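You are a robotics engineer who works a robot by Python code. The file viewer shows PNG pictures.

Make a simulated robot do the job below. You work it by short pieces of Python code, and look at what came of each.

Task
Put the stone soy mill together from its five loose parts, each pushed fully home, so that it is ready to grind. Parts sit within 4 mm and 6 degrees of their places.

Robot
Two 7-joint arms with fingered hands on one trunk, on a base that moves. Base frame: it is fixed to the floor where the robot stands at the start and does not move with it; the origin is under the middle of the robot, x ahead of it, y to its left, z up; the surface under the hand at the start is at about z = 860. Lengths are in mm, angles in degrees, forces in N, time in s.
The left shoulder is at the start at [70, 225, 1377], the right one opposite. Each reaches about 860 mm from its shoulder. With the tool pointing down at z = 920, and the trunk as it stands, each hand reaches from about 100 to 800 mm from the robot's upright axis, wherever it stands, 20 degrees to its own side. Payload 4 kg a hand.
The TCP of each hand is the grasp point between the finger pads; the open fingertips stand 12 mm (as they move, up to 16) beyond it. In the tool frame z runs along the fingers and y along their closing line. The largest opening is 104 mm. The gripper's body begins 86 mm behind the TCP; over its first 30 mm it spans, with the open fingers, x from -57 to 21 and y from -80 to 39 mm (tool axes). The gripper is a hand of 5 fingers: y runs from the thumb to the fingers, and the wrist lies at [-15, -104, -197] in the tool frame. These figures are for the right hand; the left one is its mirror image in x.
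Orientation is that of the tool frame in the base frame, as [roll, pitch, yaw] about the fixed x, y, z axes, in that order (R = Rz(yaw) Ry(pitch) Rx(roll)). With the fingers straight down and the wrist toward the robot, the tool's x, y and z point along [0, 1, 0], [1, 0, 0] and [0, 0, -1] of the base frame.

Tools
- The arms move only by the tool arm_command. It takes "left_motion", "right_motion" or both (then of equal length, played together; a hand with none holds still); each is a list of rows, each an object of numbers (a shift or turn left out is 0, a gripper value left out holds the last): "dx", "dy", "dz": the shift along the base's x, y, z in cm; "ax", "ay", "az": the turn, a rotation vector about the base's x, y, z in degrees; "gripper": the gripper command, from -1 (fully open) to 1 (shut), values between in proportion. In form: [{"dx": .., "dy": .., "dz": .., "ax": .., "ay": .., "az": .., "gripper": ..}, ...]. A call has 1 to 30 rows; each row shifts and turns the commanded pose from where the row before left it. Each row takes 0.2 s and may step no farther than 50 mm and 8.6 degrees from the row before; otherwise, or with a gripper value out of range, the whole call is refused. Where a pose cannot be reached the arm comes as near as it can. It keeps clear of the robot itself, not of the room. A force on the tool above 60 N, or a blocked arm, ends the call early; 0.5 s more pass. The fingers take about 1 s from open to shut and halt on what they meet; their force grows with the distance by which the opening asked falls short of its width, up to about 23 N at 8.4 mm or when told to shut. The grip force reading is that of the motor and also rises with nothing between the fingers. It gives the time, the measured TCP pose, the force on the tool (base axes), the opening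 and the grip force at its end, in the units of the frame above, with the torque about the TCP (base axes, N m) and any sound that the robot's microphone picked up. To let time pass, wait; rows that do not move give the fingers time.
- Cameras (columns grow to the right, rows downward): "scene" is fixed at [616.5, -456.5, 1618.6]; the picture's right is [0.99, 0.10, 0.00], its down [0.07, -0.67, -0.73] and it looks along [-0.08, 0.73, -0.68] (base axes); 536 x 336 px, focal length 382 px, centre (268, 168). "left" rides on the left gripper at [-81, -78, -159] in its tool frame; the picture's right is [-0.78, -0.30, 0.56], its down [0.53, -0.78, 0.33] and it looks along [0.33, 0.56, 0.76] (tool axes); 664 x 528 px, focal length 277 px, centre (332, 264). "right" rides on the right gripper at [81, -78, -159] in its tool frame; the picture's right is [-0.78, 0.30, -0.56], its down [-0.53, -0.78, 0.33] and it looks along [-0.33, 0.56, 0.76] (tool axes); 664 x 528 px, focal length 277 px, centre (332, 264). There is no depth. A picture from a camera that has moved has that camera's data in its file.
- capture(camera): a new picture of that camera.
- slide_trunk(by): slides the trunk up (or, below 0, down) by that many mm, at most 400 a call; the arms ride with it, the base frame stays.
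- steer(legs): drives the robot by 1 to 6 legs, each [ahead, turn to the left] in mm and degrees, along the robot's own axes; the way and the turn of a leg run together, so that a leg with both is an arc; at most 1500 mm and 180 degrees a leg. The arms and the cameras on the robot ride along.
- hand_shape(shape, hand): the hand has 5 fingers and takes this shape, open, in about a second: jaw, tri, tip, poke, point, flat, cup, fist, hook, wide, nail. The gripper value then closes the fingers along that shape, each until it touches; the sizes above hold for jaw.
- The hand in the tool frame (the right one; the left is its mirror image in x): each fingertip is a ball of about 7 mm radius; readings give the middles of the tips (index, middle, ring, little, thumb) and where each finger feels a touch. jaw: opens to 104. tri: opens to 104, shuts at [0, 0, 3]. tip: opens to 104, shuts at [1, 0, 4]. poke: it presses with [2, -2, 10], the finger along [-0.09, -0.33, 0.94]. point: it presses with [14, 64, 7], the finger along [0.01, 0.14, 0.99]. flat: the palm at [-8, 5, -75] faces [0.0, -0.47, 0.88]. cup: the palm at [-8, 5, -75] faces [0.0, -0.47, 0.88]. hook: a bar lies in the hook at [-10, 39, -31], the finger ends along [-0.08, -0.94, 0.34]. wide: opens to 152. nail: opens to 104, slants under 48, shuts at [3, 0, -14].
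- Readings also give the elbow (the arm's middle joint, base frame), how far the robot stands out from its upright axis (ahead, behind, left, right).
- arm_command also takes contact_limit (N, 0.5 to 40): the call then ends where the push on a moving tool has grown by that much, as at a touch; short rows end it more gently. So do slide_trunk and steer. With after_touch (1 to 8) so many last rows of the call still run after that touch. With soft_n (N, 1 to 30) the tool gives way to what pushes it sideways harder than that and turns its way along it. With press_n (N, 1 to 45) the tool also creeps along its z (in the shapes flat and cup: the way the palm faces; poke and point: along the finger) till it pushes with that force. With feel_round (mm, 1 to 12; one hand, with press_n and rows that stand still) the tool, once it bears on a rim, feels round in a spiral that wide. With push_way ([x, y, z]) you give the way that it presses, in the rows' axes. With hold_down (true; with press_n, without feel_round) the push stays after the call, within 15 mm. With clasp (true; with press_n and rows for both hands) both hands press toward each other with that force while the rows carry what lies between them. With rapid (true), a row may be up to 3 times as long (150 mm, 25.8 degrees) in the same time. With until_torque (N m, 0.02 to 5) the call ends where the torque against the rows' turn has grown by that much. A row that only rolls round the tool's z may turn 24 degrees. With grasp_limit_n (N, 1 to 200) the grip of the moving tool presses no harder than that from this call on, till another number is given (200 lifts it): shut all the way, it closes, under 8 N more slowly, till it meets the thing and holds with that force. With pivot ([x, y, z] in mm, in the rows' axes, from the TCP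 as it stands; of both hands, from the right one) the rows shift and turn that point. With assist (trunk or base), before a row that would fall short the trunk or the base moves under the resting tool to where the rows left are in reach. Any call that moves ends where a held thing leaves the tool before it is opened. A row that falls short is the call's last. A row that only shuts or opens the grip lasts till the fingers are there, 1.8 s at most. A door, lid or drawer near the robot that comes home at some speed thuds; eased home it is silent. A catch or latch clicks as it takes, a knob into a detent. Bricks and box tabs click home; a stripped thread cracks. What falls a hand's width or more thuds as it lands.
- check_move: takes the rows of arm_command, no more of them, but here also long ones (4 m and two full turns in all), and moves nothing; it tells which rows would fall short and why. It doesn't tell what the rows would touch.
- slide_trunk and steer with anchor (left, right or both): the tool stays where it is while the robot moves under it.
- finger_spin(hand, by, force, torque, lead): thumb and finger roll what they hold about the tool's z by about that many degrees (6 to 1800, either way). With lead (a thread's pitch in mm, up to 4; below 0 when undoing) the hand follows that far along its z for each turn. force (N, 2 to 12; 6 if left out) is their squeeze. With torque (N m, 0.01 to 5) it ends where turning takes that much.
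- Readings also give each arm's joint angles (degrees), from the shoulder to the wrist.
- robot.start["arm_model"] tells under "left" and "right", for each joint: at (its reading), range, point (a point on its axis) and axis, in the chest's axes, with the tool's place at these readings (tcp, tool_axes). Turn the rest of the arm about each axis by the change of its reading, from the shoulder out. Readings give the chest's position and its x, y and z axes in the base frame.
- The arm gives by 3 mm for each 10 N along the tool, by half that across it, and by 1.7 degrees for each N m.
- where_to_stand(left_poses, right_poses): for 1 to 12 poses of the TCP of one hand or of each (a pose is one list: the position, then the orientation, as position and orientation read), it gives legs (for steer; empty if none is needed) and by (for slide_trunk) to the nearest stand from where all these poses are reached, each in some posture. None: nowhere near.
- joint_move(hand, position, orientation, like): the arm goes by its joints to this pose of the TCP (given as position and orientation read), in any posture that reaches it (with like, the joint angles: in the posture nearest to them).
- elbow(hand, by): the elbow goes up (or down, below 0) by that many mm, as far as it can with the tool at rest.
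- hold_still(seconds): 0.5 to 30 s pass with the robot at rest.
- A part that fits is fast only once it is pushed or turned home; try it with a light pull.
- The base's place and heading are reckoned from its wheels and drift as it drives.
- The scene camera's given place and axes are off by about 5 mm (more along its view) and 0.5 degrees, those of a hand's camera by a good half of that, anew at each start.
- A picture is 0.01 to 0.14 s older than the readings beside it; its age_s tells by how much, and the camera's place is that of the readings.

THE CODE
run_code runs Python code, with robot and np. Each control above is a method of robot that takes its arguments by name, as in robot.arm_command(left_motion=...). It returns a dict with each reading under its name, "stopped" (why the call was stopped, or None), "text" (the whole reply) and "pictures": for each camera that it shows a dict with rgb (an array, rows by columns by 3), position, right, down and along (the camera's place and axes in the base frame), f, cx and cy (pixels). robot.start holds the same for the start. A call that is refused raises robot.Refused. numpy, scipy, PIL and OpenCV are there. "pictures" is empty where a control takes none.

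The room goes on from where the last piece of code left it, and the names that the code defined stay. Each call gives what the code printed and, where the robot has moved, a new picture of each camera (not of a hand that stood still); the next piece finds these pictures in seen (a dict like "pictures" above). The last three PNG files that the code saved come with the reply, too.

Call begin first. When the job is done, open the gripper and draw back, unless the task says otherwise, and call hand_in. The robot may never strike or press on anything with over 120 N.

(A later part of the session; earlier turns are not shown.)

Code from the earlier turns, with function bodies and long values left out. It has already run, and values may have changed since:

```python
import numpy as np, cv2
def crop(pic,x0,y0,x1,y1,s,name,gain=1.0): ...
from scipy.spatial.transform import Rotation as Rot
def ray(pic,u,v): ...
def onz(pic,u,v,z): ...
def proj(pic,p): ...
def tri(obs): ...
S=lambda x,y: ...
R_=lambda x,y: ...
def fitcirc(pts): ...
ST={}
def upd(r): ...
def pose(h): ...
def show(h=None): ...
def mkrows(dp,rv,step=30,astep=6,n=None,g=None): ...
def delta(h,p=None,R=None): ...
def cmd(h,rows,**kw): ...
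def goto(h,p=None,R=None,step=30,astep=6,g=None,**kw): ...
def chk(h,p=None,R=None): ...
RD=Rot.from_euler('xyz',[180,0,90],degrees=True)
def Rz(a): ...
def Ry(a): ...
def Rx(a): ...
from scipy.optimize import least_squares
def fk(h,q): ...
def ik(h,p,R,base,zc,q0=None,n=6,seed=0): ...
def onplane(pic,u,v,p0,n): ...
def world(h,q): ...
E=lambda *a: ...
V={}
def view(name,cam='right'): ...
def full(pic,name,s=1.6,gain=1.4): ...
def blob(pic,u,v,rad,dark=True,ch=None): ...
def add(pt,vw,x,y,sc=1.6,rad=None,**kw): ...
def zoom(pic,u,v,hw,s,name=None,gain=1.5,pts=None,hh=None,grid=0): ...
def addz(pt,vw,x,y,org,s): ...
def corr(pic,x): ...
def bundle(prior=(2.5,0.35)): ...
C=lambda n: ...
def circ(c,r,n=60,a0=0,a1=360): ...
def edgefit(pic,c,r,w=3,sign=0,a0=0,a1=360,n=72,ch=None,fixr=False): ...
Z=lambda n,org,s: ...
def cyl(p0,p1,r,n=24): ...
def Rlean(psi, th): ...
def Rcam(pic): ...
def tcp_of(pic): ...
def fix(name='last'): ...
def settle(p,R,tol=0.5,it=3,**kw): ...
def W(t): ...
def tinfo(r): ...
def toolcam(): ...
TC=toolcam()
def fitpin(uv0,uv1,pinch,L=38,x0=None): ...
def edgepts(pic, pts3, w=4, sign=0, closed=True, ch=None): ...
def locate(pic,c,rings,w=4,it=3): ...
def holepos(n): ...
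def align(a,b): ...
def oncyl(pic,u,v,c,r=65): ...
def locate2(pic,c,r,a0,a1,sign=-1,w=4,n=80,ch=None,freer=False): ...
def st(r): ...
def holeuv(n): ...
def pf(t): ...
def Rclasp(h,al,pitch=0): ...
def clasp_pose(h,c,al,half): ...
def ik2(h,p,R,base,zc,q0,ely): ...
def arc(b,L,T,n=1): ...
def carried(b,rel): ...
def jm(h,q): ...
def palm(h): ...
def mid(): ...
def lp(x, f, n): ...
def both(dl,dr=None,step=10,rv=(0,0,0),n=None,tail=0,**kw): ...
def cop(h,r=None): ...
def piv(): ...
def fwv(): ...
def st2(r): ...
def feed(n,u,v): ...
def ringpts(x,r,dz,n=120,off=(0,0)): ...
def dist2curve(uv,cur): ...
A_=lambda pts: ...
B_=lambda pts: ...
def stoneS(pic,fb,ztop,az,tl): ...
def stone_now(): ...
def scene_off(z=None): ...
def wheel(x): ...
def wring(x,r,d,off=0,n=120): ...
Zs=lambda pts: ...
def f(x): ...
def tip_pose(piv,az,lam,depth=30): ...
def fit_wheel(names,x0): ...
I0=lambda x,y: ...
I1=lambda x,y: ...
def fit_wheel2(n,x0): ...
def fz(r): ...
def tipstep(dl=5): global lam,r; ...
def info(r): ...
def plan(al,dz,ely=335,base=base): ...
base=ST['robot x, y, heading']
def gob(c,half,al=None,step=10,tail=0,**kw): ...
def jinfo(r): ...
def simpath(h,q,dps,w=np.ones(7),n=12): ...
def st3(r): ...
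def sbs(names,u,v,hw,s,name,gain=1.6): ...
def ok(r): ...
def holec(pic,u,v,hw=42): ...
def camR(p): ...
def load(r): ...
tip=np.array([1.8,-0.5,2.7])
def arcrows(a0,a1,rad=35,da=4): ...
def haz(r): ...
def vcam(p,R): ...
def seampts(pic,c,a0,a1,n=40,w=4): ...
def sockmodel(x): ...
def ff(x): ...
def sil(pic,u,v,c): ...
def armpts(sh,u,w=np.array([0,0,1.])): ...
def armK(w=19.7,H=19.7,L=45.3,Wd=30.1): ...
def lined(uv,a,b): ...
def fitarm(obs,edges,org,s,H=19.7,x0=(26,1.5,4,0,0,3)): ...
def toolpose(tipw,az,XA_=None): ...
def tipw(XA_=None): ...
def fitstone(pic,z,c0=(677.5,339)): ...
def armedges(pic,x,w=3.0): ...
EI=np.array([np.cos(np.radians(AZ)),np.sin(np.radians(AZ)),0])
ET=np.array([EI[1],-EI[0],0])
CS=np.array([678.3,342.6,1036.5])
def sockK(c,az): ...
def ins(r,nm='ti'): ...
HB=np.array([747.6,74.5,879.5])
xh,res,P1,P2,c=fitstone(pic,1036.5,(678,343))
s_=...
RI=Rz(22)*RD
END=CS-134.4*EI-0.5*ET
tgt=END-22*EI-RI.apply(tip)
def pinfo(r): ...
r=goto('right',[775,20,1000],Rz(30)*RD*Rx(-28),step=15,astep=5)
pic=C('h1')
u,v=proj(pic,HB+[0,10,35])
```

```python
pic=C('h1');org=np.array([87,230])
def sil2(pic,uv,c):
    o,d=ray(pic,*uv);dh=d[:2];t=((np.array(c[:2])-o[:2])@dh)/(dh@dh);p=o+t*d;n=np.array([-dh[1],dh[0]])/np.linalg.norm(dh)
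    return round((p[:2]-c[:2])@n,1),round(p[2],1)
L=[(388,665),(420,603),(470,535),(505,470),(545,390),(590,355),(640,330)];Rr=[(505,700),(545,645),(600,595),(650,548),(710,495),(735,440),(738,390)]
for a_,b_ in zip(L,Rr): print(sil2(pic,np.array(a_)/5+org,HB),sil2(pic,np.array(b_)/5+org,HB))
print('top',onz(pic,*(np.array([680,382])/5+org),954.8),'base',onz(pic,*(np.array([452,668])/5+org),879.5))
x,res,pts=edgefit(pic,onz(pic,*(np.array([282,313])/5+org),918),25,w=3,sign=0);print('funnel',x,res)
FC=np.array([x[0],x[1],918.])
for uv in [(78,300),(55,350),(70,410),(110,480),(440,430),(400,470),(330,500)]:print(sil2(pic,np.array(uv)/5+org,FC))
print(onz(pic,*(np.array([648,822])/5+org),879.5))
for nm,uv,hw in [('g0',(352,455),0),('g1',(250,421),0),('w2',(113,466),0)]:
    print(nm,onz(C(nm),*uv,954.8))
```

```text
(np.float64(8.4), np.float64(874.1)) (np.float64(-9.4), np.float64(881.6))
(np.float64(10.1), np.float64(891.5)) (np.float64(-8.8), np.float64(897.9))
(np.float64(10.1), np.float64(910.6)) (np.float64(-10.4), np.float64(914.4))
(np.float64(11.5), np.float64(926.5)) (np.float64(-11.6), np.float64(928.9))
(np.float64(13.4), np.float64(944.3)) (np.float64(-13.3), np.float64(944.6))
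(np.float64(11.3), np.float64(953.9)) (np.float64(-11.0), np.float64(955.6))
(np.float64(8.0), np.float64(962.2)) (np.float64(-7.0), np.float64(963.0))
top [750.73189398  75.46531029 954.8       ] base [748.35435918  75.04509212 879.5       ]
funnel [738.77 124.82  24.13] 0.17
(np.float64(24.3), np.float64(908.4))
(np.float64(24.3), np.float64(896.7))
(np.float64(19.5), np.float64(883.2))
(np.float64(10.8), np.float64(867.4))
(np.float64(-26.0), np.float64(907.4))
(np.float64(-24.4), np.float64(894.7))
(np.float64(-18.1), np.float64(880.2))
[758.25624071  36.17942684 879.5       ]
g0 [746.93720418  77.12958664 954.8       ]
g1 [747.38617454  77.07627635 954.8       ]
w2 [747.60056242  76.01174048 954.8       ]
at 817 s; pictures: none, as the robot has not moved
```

```python
HB=np.array([748.2,76.0,879.5]);RI=Rz(20)*RD
r=goto('right',[HB[0],HB[1],1000],RI,step=15,astep=5)
r=upd(robot.hand_shape(shape='tri',hand='right'))
r=cmd('right',[{'gripper':0.12},{},{},{}]);print(r['right_fingertips'],r['right_finger_gap'])
settle([HB[0],HB[1],975],RI,it=2)
view('a');pic=C('a')
def hpts(b,ax=np.array([0,0,1.]),peg=0):
    P=[cyl(b,b+ax*30,10,16),cyl(b+ax*62,b+ax*62.1,13.2,16),cyl(b+ax*75.3,b+ax*75.4,8,16)]
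    if peg:P.append(cyl(b-ax*peg,b-ax*(peg+.1),6,12))
    return np.concatenate(P)
zoom(pic,310,340,90,5.5,'a.png',gain=1.9,pts=proj(pic,hpts(HB)))
```

```text
[[7.9, 29.7, 4.8], [-8.8, 30.3, 3.6], [-24.7, -7.0, -55.4], [-35.7, -8.0, -62.0], [0.2, -30.7, 4.1]] 44.6
 err [  0.9  -0.3 -24.3] [-0.21 -0.02  0.16]
 err [-0.4 -2.2  1.7] [-0.12 -0.04  0.1 ]
 final [ 0.1  2.4 -1.2]
a.png origin 220 250 scale 5.5
at 826 s; pictures: scene, right, a.png
```

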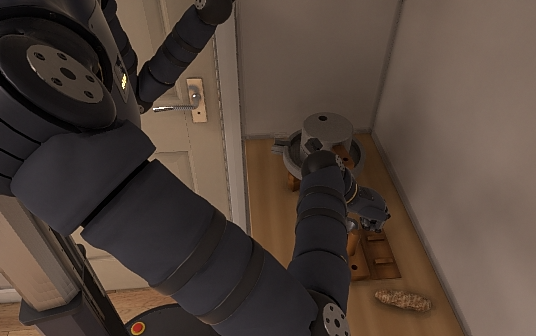

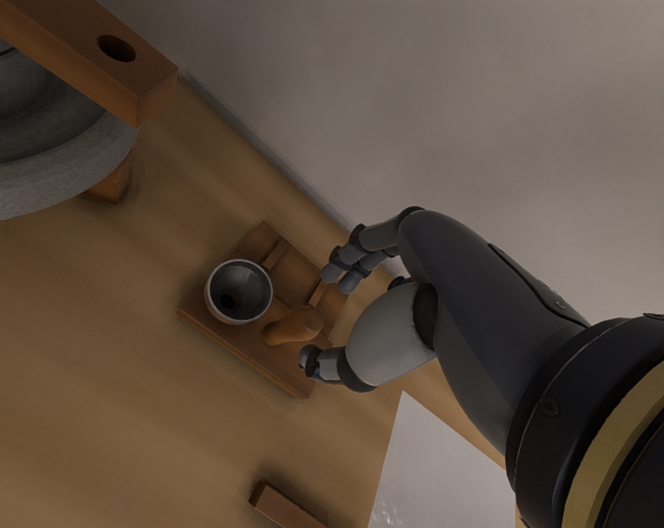

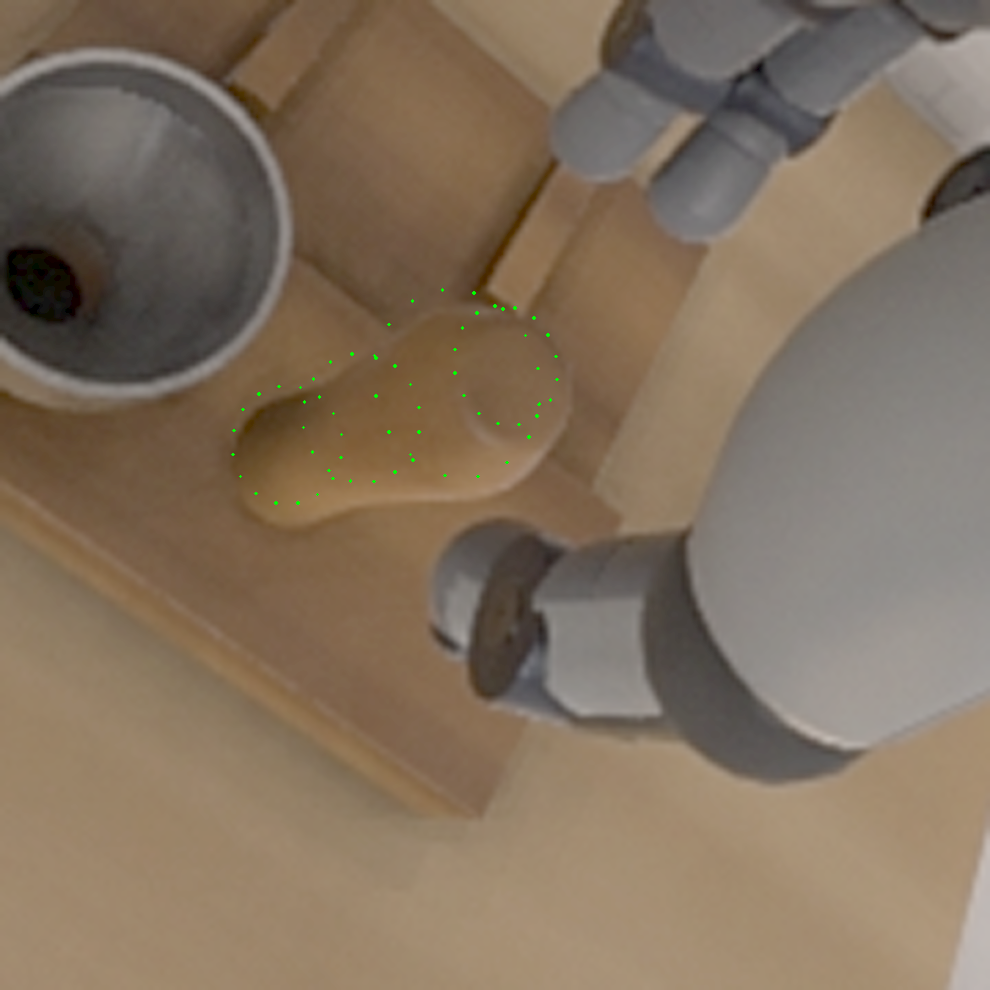

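```python
pic=C('a');org=np.array([220,250])
tp_=onz(pic,*(np.array([516,382])/5.5+org),954.8);bp=onz(pic,*(np.array([290,465])/5.5+org),879.5);p,R=tcp_of(V['a']);print(tp_,bp,p)
d_=(tp_+bp)/2-p;d_[2]=0
d_+=R.apply([0.4,0.3,0]);print(d_)
r=cmd('right',mkrows(d_,[0,0,0],n=1)+[{}])
r=cmd('right',mkrows([0,0,-35],[0,0,0],n=7),contact_limit=2.5);st(r)
print(fix('a'))
pic=C('a');zoom(pic,310,330,70,7,'a.png',gain=1.9)
p,R=tcp_of(V['a']);T_=np.array([0,0,p[2]-954.8]);zoom(V['a'],310,330,70,7,'a.png',gain=1.9,pts=proj(TC,hpts(np.array([-0.4,-0.3,p[2]-879.5]),np.array([0,0,-1.]))))
```

```text
[747.56144748  73.44963192 954.8       ] [746.00264682  73.26617475 879.5       ] [748.14574892  73.57302685 976.2449098 ]
[-1.21943915  0.2636054  -0.00263243]
828.4 [747.2, 74.2, 942.2] [-179.9, 0.3, 110.0] None [-0.01, 0.0, 0.0] 44.6 0.1 None None
(array([746.46901561,  75.56246382, 941.99452949]), Rotation.from_matrix(array([[-0.34262089,  0.93947374, -0.0001454 ],
                            [ 0.9394528 ,  0.34261221, -0.00673103],
                            [-0.00627382, -0.00244279, -0.99997734]])))
a.png origin 240 260 scale 7
a.png origin 240 260 scale 7
at 828 s; pictures: scene, right, a.png
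```

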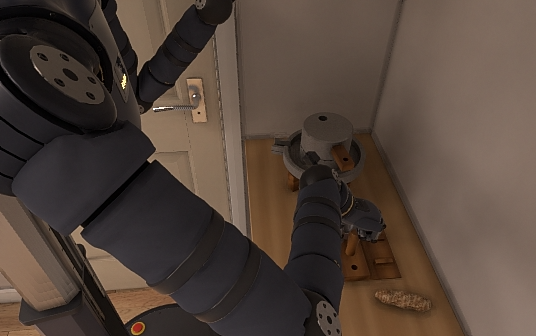

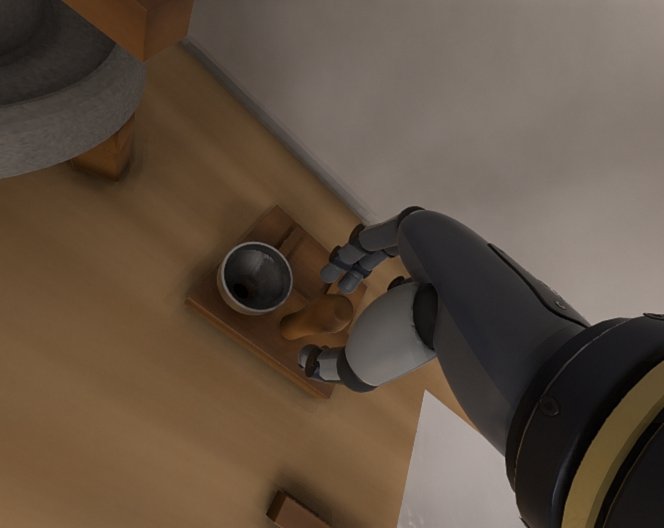

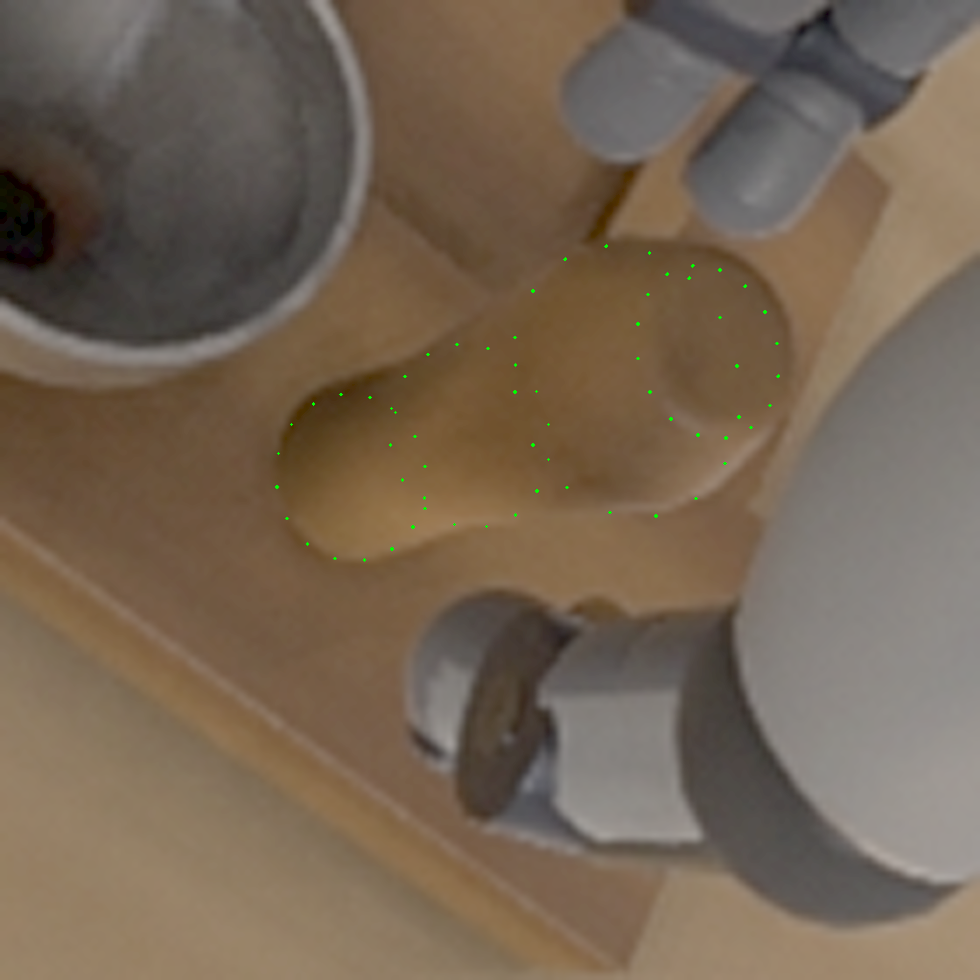

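```python
r=cmd('right',[{'gripper':0.3},{'gripper':0.4},{},{}],grasp_limit_n=12);st(r)
r=cmd('right',[{'gripper':0.5},{},{},{}]);st(r)
r=cmd('right',[{'gripper':0.6},{},{},{}]);st(r)
r=cmd('right',[{'gripper':0.72},{},{},{}]);st(r);print(r['right_fingertips'])
fix('hg0');p,R=tcp_of(V['hg0'])
zoom(V['hg0'],310,330,70,7,'a.png',gain=1.9,pts=proj(TC,hpts(np.array([-0.4,-0.3,p[2]-879.5]),np.array([0,0,-1.]))));print(p)
```

```text
830.0 [747.0, 74.4, 942.5] [-179.9, 0.3, 109.9] [-0.05, 0.01, -0.01] [-0.01, 0.01, -0.02] 29.3 0.0 None None
831.3 [746.9, 74.5, 942.7] [-179.9, 0.2, 110.1] [-0.03, -0.04, 0.0] [-0.02, -0.02, 0.0] 22.9 1.5 [None, [-6.0, 12.7, 3.1], None, None, [0.8, -10.2, 2.5]] None
832.6 [746.9, 74.4, 942.6] [-179.9, 0.2, 110.1] [0.2, -0.19, 0.26] [-0.01, 0.02, 0.01] 21.5 3.0 [[5.6, 12.6, 4.3], [-5.4, 13.4, 4.3], None, None, [1.3, -10.4, 2.1]] None
833.6 [746.9, 74.4, 942.6] [-179.9, 0.2, 110.1] [0.08, -0.11, 0.19] [0.02, 0.0, 0.0] 21.0 8.0 [[7.1, 12.9, 3.2], [-6.2, 13.1, 3.2], None, None, [0.7, -9.6, 2.1]] None
[[8.5, 16.3, 3.5], [-8.3, 17.7, 4.3], [-24.5, -3.9, -65.5], [-36.6, -5.2, -70.3], [-0.2, -15.2, 1.7]]
a.png origin 240 260 scale 7
[746.19307885  75.74496192 942.35192045]
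at 834 s; pictures: scene, right, a.png
```

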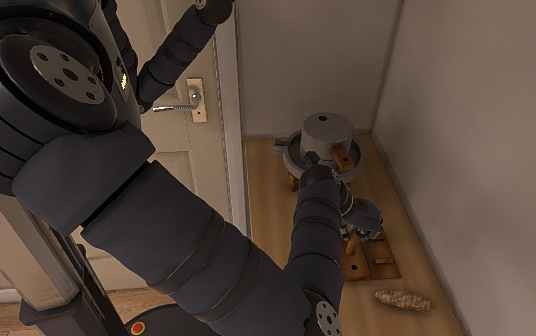

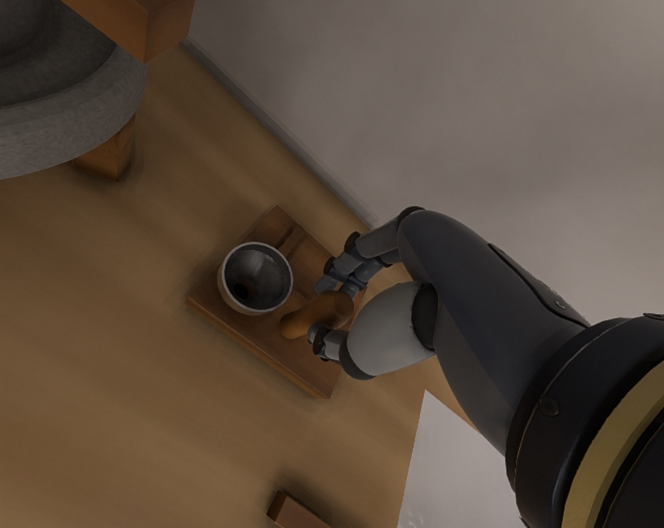

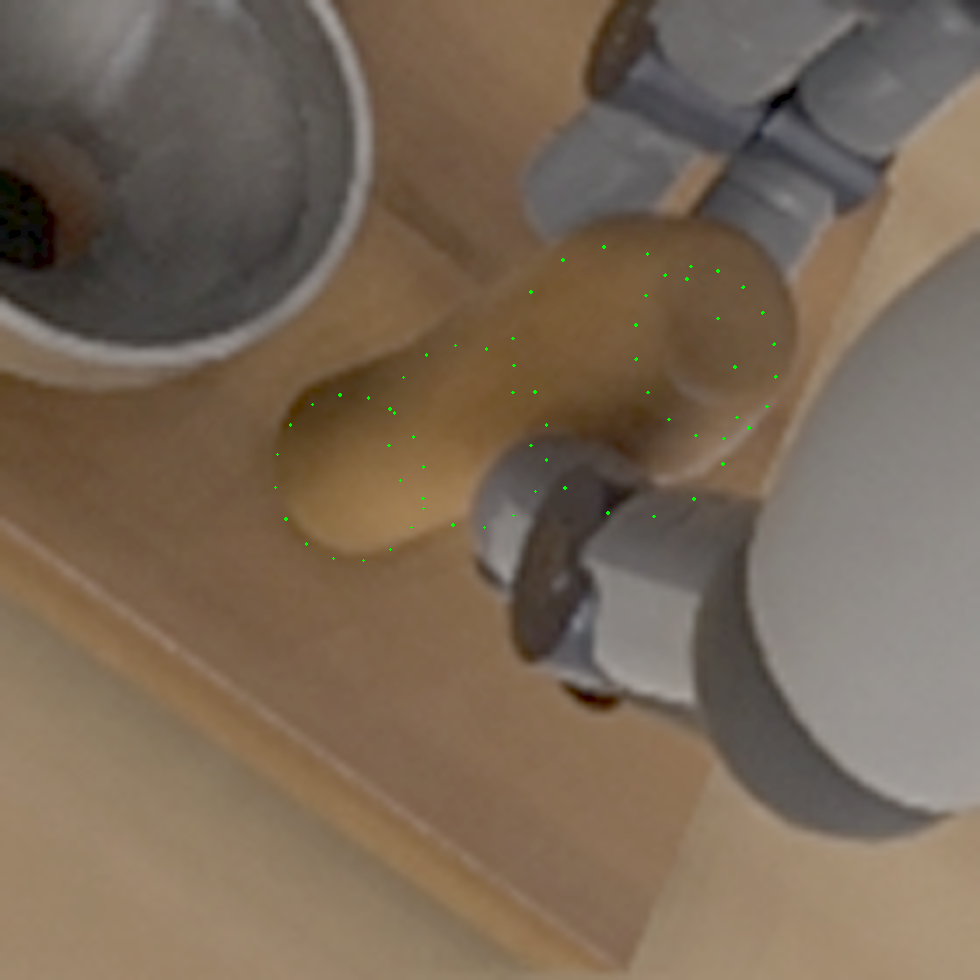

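```python
r=cmd('right',mkrows(-1.5*RI.apply([0,1,0]),[0,0,0],n=1)+[{'gripper':0.78},{},{}]);st(r)
for i in range(4):
    r=cmd('right',mkrows([0,0,7],[0,0,0],n=3)+[{}]*2);st(r)
    if r['right_mean force'][2]<-5 or r['stopped']:break
else:
    r=cmd('right',mkrows([0,0,40],[0,0,0],n=5)+[{}]*2);st(r)
fix('hg1');zoom(V['hg1'],305,325,55,9,'a.png',gain=1.9);print(r['right_fingertips'])
```

```text
834.5 [745.9, 72.7, 942.1] [-179.9, 0.2, 110.1] [0.28, 0.17, -0.18] [0.02, -0.03, 0.0] 21.0 8.5 [[6.1, 14.2, 4.2], [-6.1, 13.0, 3.4], None, None, [1.9, -10.2, 1.7]] None
835.6 [745.8, 73.1, 949.9] [-179.9, 0.3, 110.0] [0.39, 0.37, -0.19] [0.04, -0.02, 0.01] 21.0 8.4 [[6.2, 12.7, 3.4], [-6.1, 12.5, 3.4], None, None, [1.9, -10.0, 2.8]] None
836.7 [745.9, 74.2, 955.3] [-179.9, 0.3, 110.0] [0.21, 0.25, -0.12] [0.0, 0.0, 0.0] 21.0 8.3 [[6.5, 13.0, 3.5], [-5.9, 12.4, 3.2], None, None, [1.4, -9.5, 2.2]] None
837.8 [745.3, 74.4, 963.6] [-179.9, 0.3, 110.0] [-0.03, -0.24, -0.72] [0.03, 0.0, 0.0] 21.0 8.6 [[6.1, 12.7, 2.1], [-7.3, 13.1, 2.0], None, None, [0.0, -10.1, 2.0]] None
838.9 [746.4, 73.9, 968.9] [-179.8, 0.3, 110.0] [0.3, -0.29, -0.28] [-0.01, 0.0, 0.01] 20.1 8.2 [[5.5, 12.9, 2.8], [-5.0, 13.3, 2.7], None, None, [-0.1, -9.6, 3.0]] None
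840.4 [745.2, 72.2, 1009.5] [-179.9, 0.3, 109.9] [-0.43, 0.05, 0.26] [0.0, -0.02, 0.02] 20.4 8.6 [[6.1, 13.7, 3.2], [-6.2, 13.3, 2.7], None, None, [0.6, -11.0, 2.6]] None
a.png origin 250 270 scale 9
[[8.5, 16.3, 3.5], [-8.3, 17.7, 4.3], [-26.0, -3.6, -65.5], [-36.6, -5.2, -70.3], [0.3, -15.8, 2.7]]
at 840 s; pictures: scene, right, a.png
```

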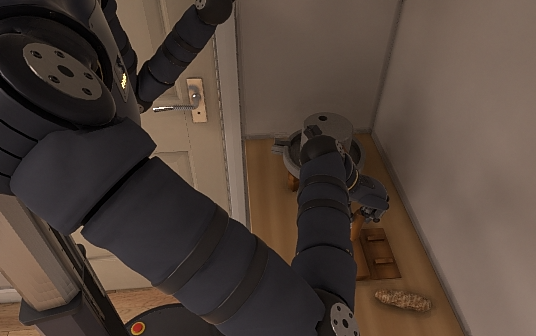

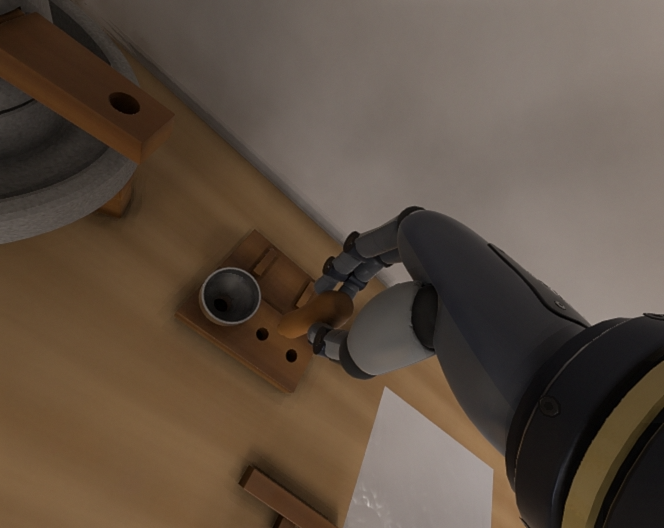

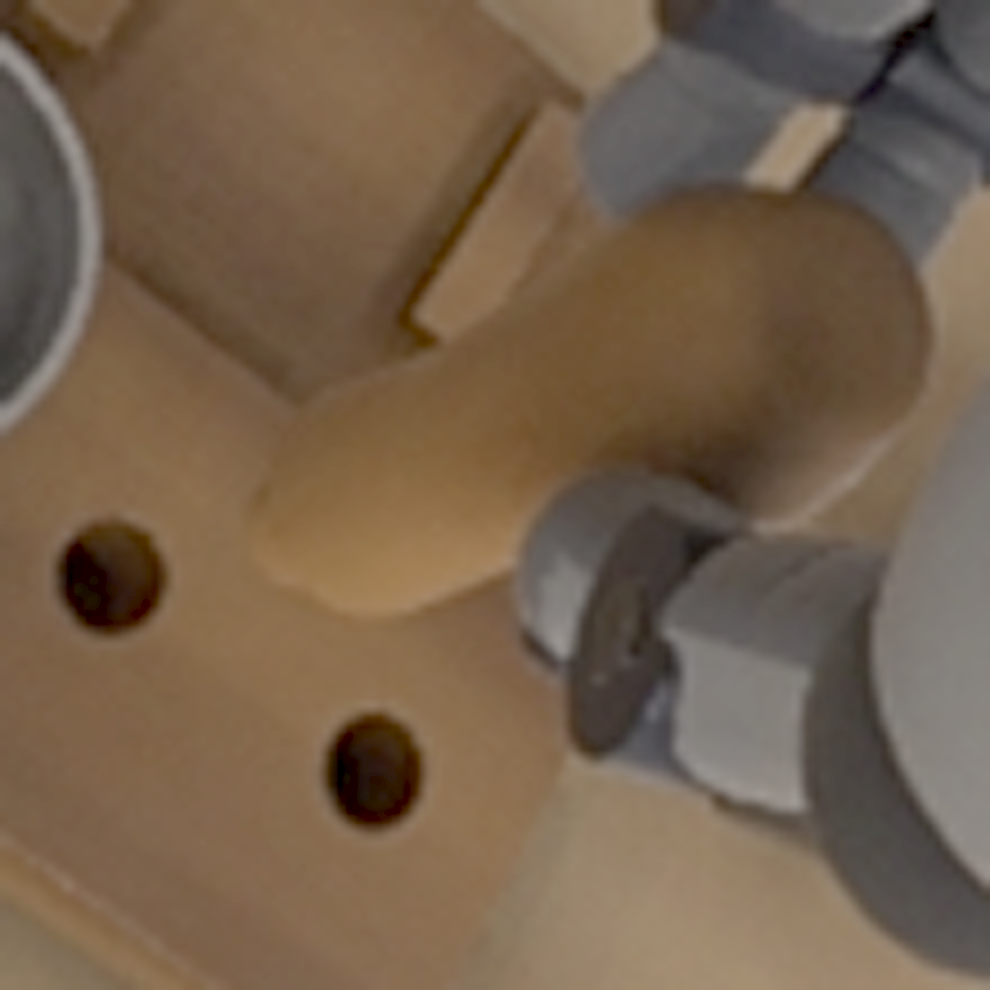

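```python
print(ik('right',[650,290,1135],Rz(25)*RD,base,1437,q0=ST['right_joint angles'],n=1),ik('right',[722,235,1120],Rz(22)*RD,base,1437,q0=ST['right_joint angles'],n=1))
r=goto('right',[735,130,1135],RI,step=12);jinfo(r)
r=goto('right',[668,300,1135],Rz(30)*RD,step=12);jinfo(r);st(r)
fix('hg2');zoom(V['hg2'],305,320,55,9,'a.png',gain=1.9)
```

```text
[(20, array([ 78.,  -3., -95.,  86.,  41., -85.,  93.]), array([ 670.,  -57., 1365.]))] [(32, array([ 75.,   9., -93.,  89.,  38., -82.,  88.]), array([ 696., -120., 1349.]))]
  L [3.7, 17.6, -6.3, 140.6, 72.2, 19.4, 7.3] [ 206.7  293.3 1125.3] wall 156 R [55.7, 23.5, -69.2, 108.3, 25.0, -94.9, 73.3] [677.4, -221.7, 1271.3] chest 1437.0
  L [3.7, 17.6, -6.3, 140.6, 72.3, 19.3, 7.2] [ 206.7  293.3 1125.3] wall 156 R [62.7, -3.2, -76.8, 83.3, 25.4, -89.0, 72.1] [648.1, -67.9, 1287.9] chest 1436.8
847.2 [668.2, 297.7, 1136.5] [-179.9, -0.2, 120.1] None [0.02, -0.02, 0.0] 20.3 7.9 [[6.8, 13.8, 3.3], [-5.7, 12.3, 2.5], None, None, [1.1, -10.8, 1.9]] None
a.png origin 250 265 scale 9
at 847 s; pictures: scene, right, a.png
```

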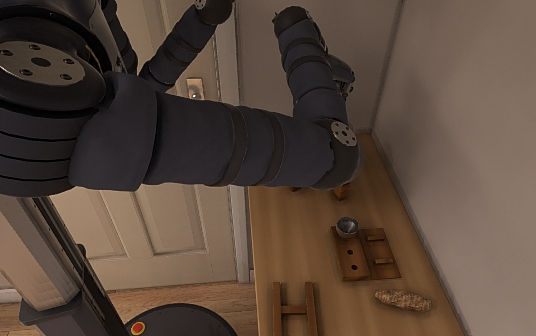

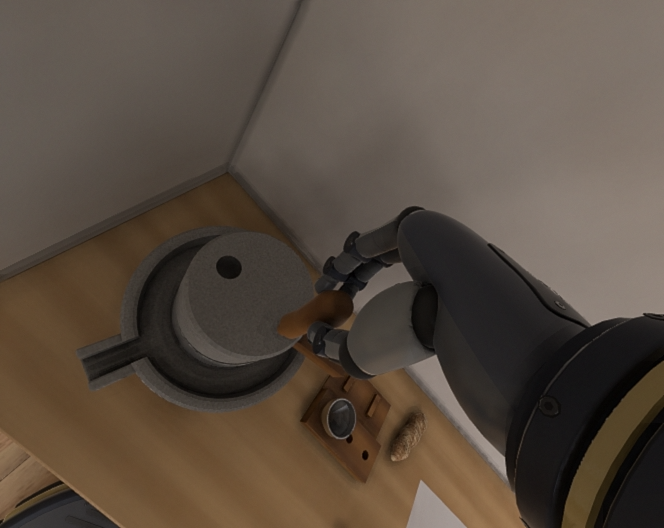

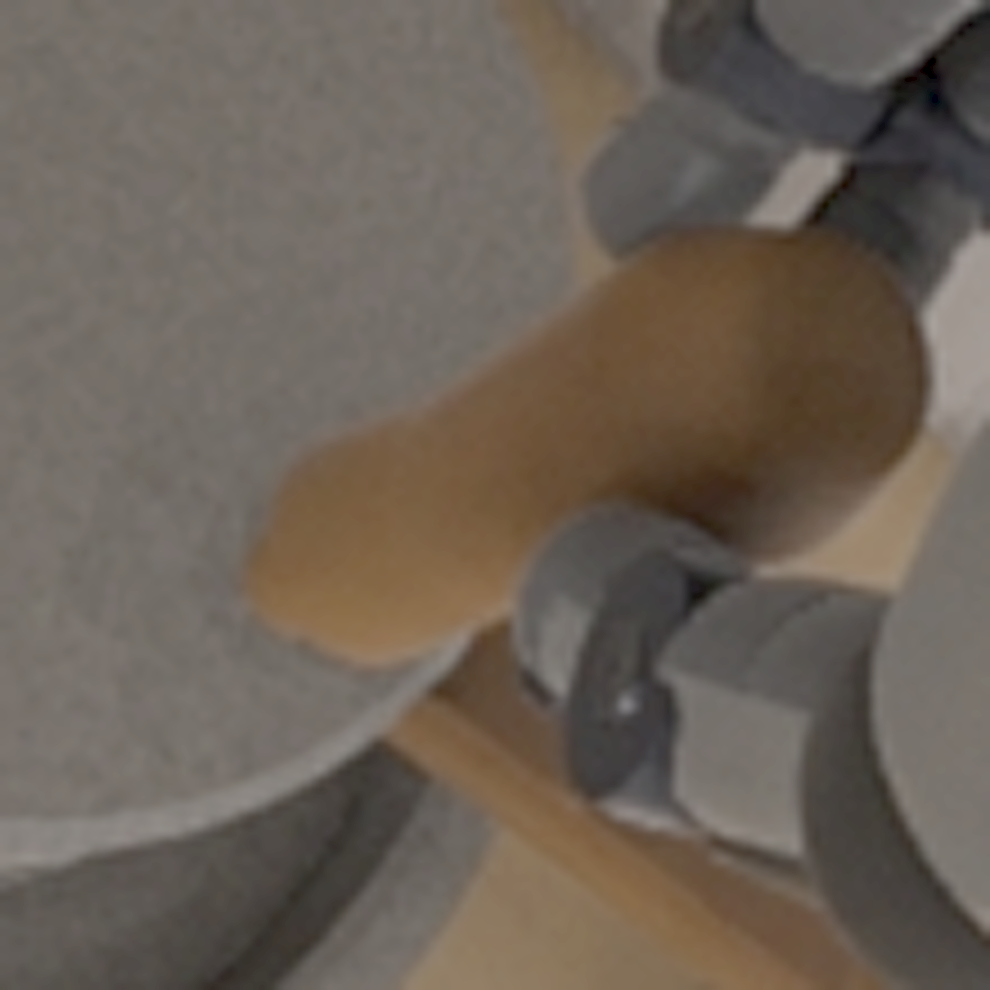

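```python
org=np.array([250,265])
Pb=np.array([(340,437),(300,465),(272,505),(330,653),(380,665)])/9+org
Pp=np.array([(254,553),(246,585),(260,615),(290,634)])/9+org
Pu=np.array([(650,247),(700,228),(830,527),(780,557)])/9+org
def ring3(c,ax,r,n=90):
    e1=np.cross(ax,[0,1,0]);e1/=np.linalg.norm(e1);e2=np.cross(ax,e1);a=np.linspace(0,2*np.pi,n,endpoint=False)[:,None];return c+r*(np.cos(a)*e1+np.sin(a)*e2)
def hm(x):
    u=np.array([x[0],x[1],0.5]);b=np.array([x[2],x[3],63.]);ax=(b-u)/np.linalg.norm(b-u);return u,b,ax
def ff(x,rp):
    u,b,ax=hm(x)
    return np.r_[dist2curve(Pb,proj(TC,ring3(b,ax,x[5]))),dist2curve(Pp,proj(TC,ring3(b+ax*x[4],ax,rp))),dist2curve(Pu,proj(TC,ring3(u,ax,x[6]))),(x[5]-10.2)*0.5,(x[6]-13.1)*0.5,x[0]*0.3]
for rp in [5,5.5,6]:
    s_=least_squares(lambda x:ff(x,rp),[0,2,0,1,16,10,13]);u,b,ax=hm(s_.x);print(rp,s_.x.round(2),s_.fun.round(1),'peg',(b+ax*s_.x[4]).round(1),np.degrees(ax[:2]).round(1))
s_=least_squares(lambda x:ff(x,5.7),[0,2,0,1,16,10,13]);u,b,ax=hm(s_.x);HX=s_.x.copy()
zoom(V['hg2'],305,320,55,9,'a.png',gain=1.9,pts=proj(TC,np.r_[ring3(b,ax,HX[5],30),ring3(u,ax,HX[6],30),ring3(b+ax*HX[4],ax,5.7,20),ring3(b-ax*75.3,ax,8,20)]))
pic=C('hg2');xh,res,P1,P2,c=fitstone(pic,1036.5,(678,343));print(xh,c)
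```

```text
5 [-0.21  4.09 -0.65  1.94 18.01 10.84 12.86] [-0.2  0.3 -0.1 -0.  -0.1 -0.1 -0.1  0.2 -0.1  0.1 -0.1  0.1 -0.1  0.3 -0.1 -0.1] peg [-0.8  1.3 81. ] [-0.4 -2. ]
5.5 [-0.19  4.06 -0.64  1.95 16.71 10.84 12.86] [-0.2  0.3 -0.1 -0.  -0.1  0.1 -0.2  0.1  0.1  0.1 -0.1  0.1 -0.1  0.3 -0.1 -0.1] peg [-0.8  1.4 79.7] [-0.4 -1.9]
6 [-0.18  4.05 -0.64  1.96 15.42 10.84 12.86] [-0.2  0.3 -0.1 -0.  -0.1  0.2 -0.3 -0.   0.3  0.1 -0.1  0.1 -0.   0.3 -0.1 -0.1] peg [-0.7  1.4 78.4] [-0.4 -1.9]
a.png origin 250 265 scale 9
[664.03 375.38  11.71] [ 677.14123077  342.92856509 1036.5       ]
at 847 s; pictures: a.png
```

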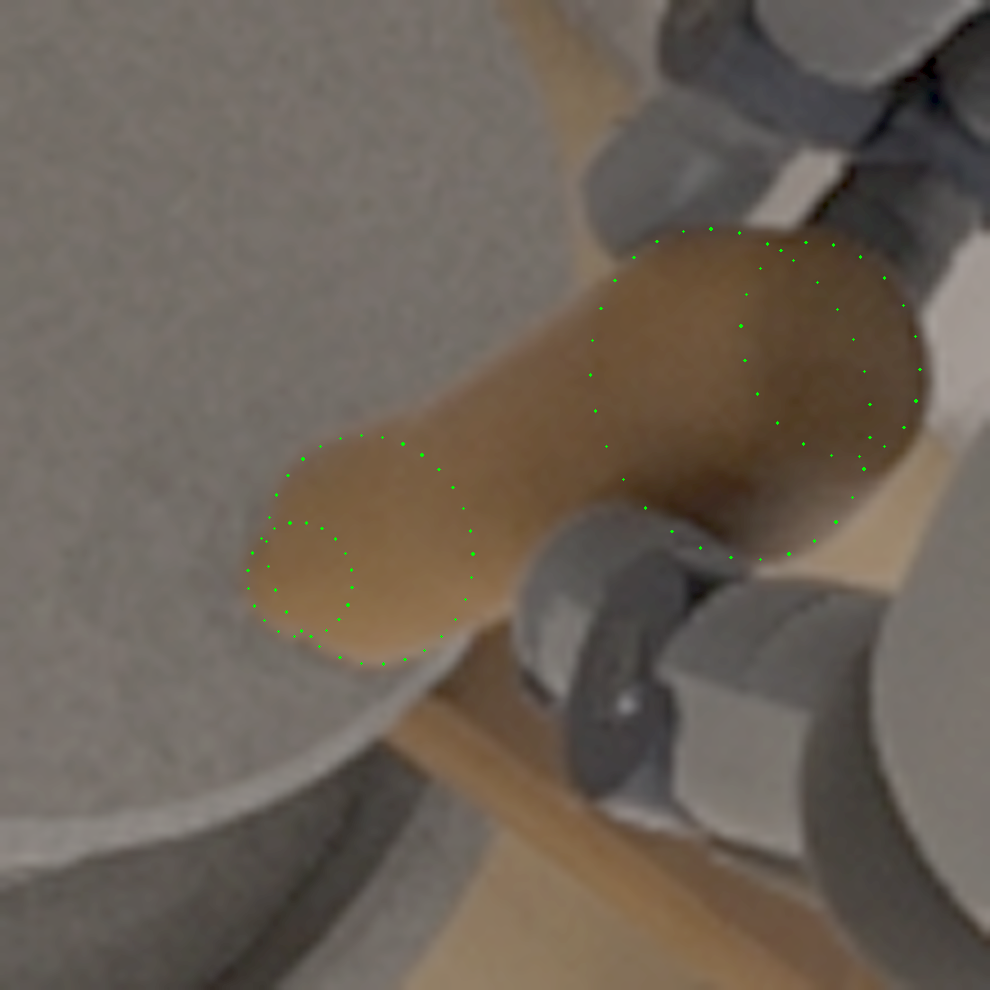

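```python
PEG=b+ax*17.0;HAX=ax.copy()
def upright(psi,axt,axw=np.array([0,0,-1.])):
    R0=Rz(psi)*RD;a=R0.apply(axt);v=np.cross(a,axw);return Rot.from_rotvec(v/np.linalg.norm(v)*np.arcsin(np.linalg.norm(v)))*R0
axw=np.array([0,0,-1.])+EI*np.tan(np.radians(0.8));axw/=np.linalg.norm(axw)
RH=upright(22,HAX,axw);print(RH.as_euler('xyz',degrees=True))
AH=CS-115.5*EI-0.5*ET;AH[2]=1024.0
p=AH-22*EI+12*ET+[0,0,10]-RH.apply(PEG)
r=goto('right',[p[0],p[1],1135],RH,step=12);r=goto('right',p,RH,step=8);r=cmd('right',[{}]*2);st(r)
fix('hh1');pic=C('hh1')
x,res,pts=edgefit(pic,AH,6.3,w=3.5,sign=1);x,res,pts=edgefit(pic,[x[0],x[1],1024],6.3,w=1.5,sign=1);print(x,res,'peg',W(PEG))
zoom(pic,280,310,55,9,'a.png',gain=1.9,pts=np.r_[proj(pic,pts[::3]),proj(TC,ring3(b,ax,HX[5],30)),proj(TC,ring3(PEG,ax,5.5,20))])
```

```text
[178.07446373  -1.21810698 111.99358034]
851.1 [737.3, 217.9, 1111.4] [177.9, -1.1, 111.7] [0.06, -0.05, -0.14] [-0.01, -0.02, 0.01] 20.3 8.8 [[6.8, 12.9, 4.6], [-5.0, 12.2, 2.4], None, None, [-0.1, -9.6, 2.0]] None
[721.96 234.3    6.35] 0.17 peg [ 741.3820851   219.70968388 1031.14348971]
a.png origin 225 255 scale 9
at 851 s; pictures: scene, right, a.png
```

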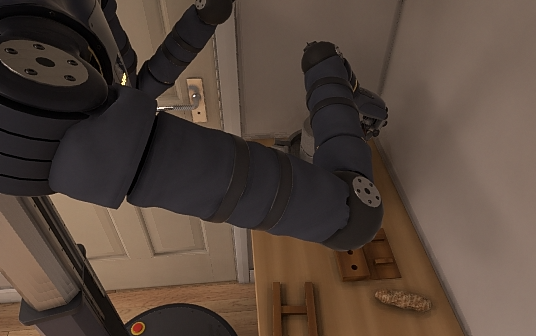

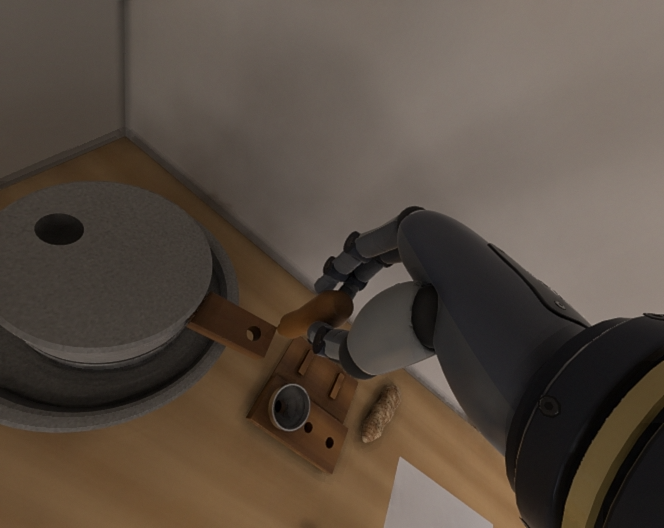

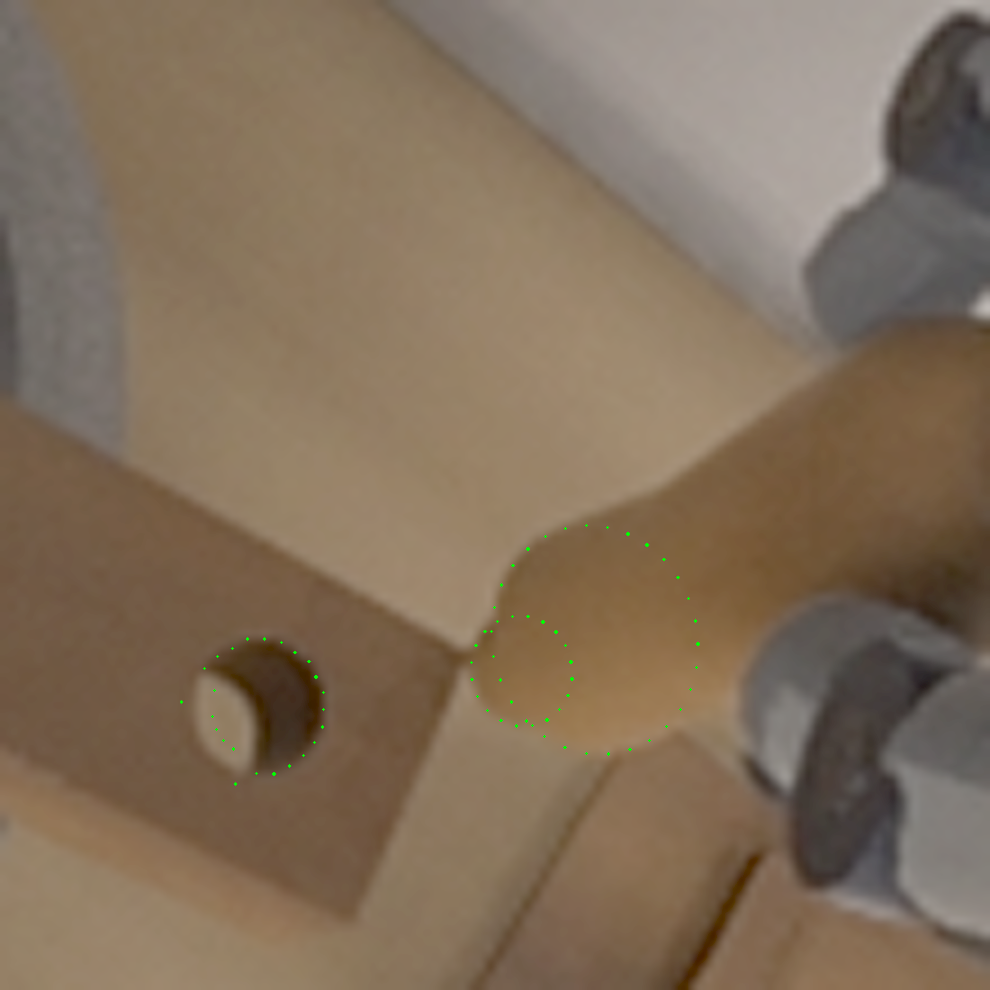

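```python
h_=onz(pic,225+260/9,255+706.5/9,1024.0);print(h_)
AH=np.array([(h_[0]+x[0])/2,(h_[1]+x[1])/2,1024.0])
d_=AH+[0,0,5]-W(PEG);print(d_)
r=cmd('right',mkrows([d_[0],d_[1],0],[0,0,0],n=5)+mkrows([0,0,d_[2]],[0,0,0],n=1)+[{}]*3);st(r)
fix('hh2');pic=C('hh2');print(W(PEG)-AH)
zoom(pic,285,325,30,16,'a.png',gain=1.9,pts=np.r_[proj(TC,ring3(PEG+ax*5,ax,6.35,20))])
```

```text
[ 721.78746677  234.33111396 1024.        ]
[-19.50835171  14.6058731   -2.14348971]
853.0 [717.7, 230.9, 1109.6] [177.9, -1.1, 111.7] [0.11, -0.11, -0.38] [-0.03, 0.03, 0.0] 20.3 8.7 [[6.4, 13.1, 3.6], [-6.5, 13.1, 3.0], None, None, [1.5, -10.3, 2.2]] None
[-3.03738741 -0.08871386  5.35075169]
a.png origin 255 295 scale 16
at 853 s; pictures: scene, right, a.png
```

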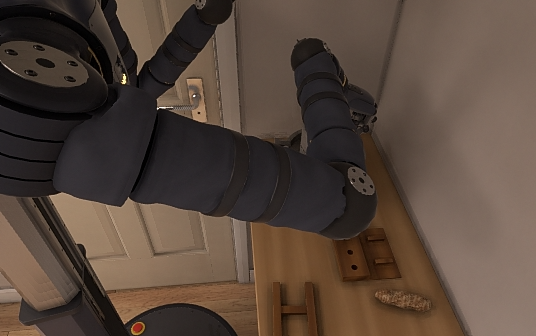

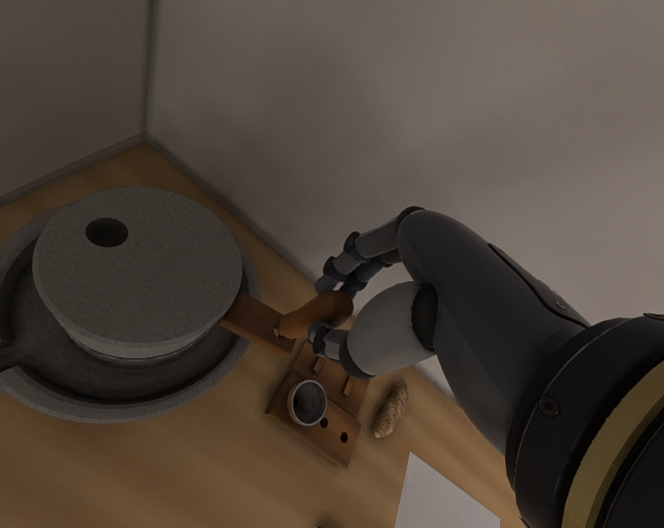

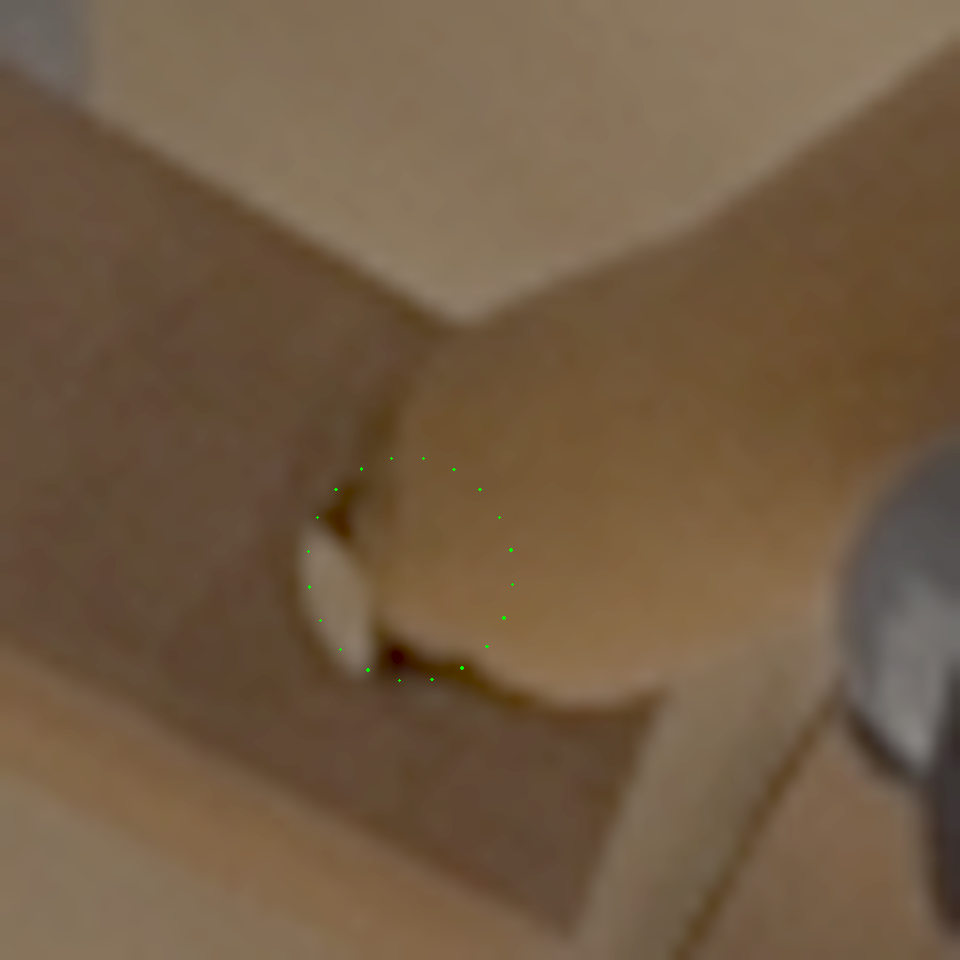

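```python
def hinfo(r):
    fix('hh');F=np.array(r['right_mean force']);print((W(PEG)-AH).round(1),'F',np.round([F@EI,F@ET,F[2]],1),r['right_ft_torque'],r['right_finger_gap'],r['right_finger_force'],r['stopped'])
r=cmd('right',mkrows(0.2*EI-0.4*ET+[0,0,-2],[0,0,0],n=2)+[{}]*3);hinfo(r)
for i in range(6):
    r=cmd('right',mkrows([0,0,-1.5],[0,0,0],n=1)+[{}]*3);hinfo(r)
    if r['right_mean force'][2]>1.2:break
zoom(V['hh'],300,320,45,11,'a.png',gain=1.9,pts=np.r_[proj(TC,ring3(b,ax,HX[5],30)),proj(TC,ring3(u,ax,HX[6],30))])
```

```text
[-1.3 -0.4  2.1] F [ 0.1  0.1 -0.1] [0.0, 0.02, -0.02] 20.4 7.8 None
[-1.3 -0.5  2.2] F [-0.4  0.1  0.2] [-0.01, 0.0, 0.03] 20.4 8.0 None
[-0.6 -0.3  1.5] F [-0.3 -0.2 -0.7] [-0.01, 0.01, 0.03] 20.4 8.6 None
[-2.2 -1.3 -0.4] F [-0.3 -0.1 -0.4] [0.0, -0.02, -0.01] 20.4 8.4 None
[-0.6  0.1 -2.2] F [ 0.2  0.5 -0.2] [0.01, 0.01, -0.01] 20.4 8.3 None
[-2.1 -0.  -3.5] F [ 0.1  0.4 -0.4] [0.01, -0.01, 0.0] 20.4 8.6 None
[-0.7  1.6 -4.8] F [-0.   0.1 -0.4] [-0.03, -0.04, 0.03] 20.4 7.9 None
a.png origin 255 275 scale 11
at 860 s; pictures: scene, right, a.png
```

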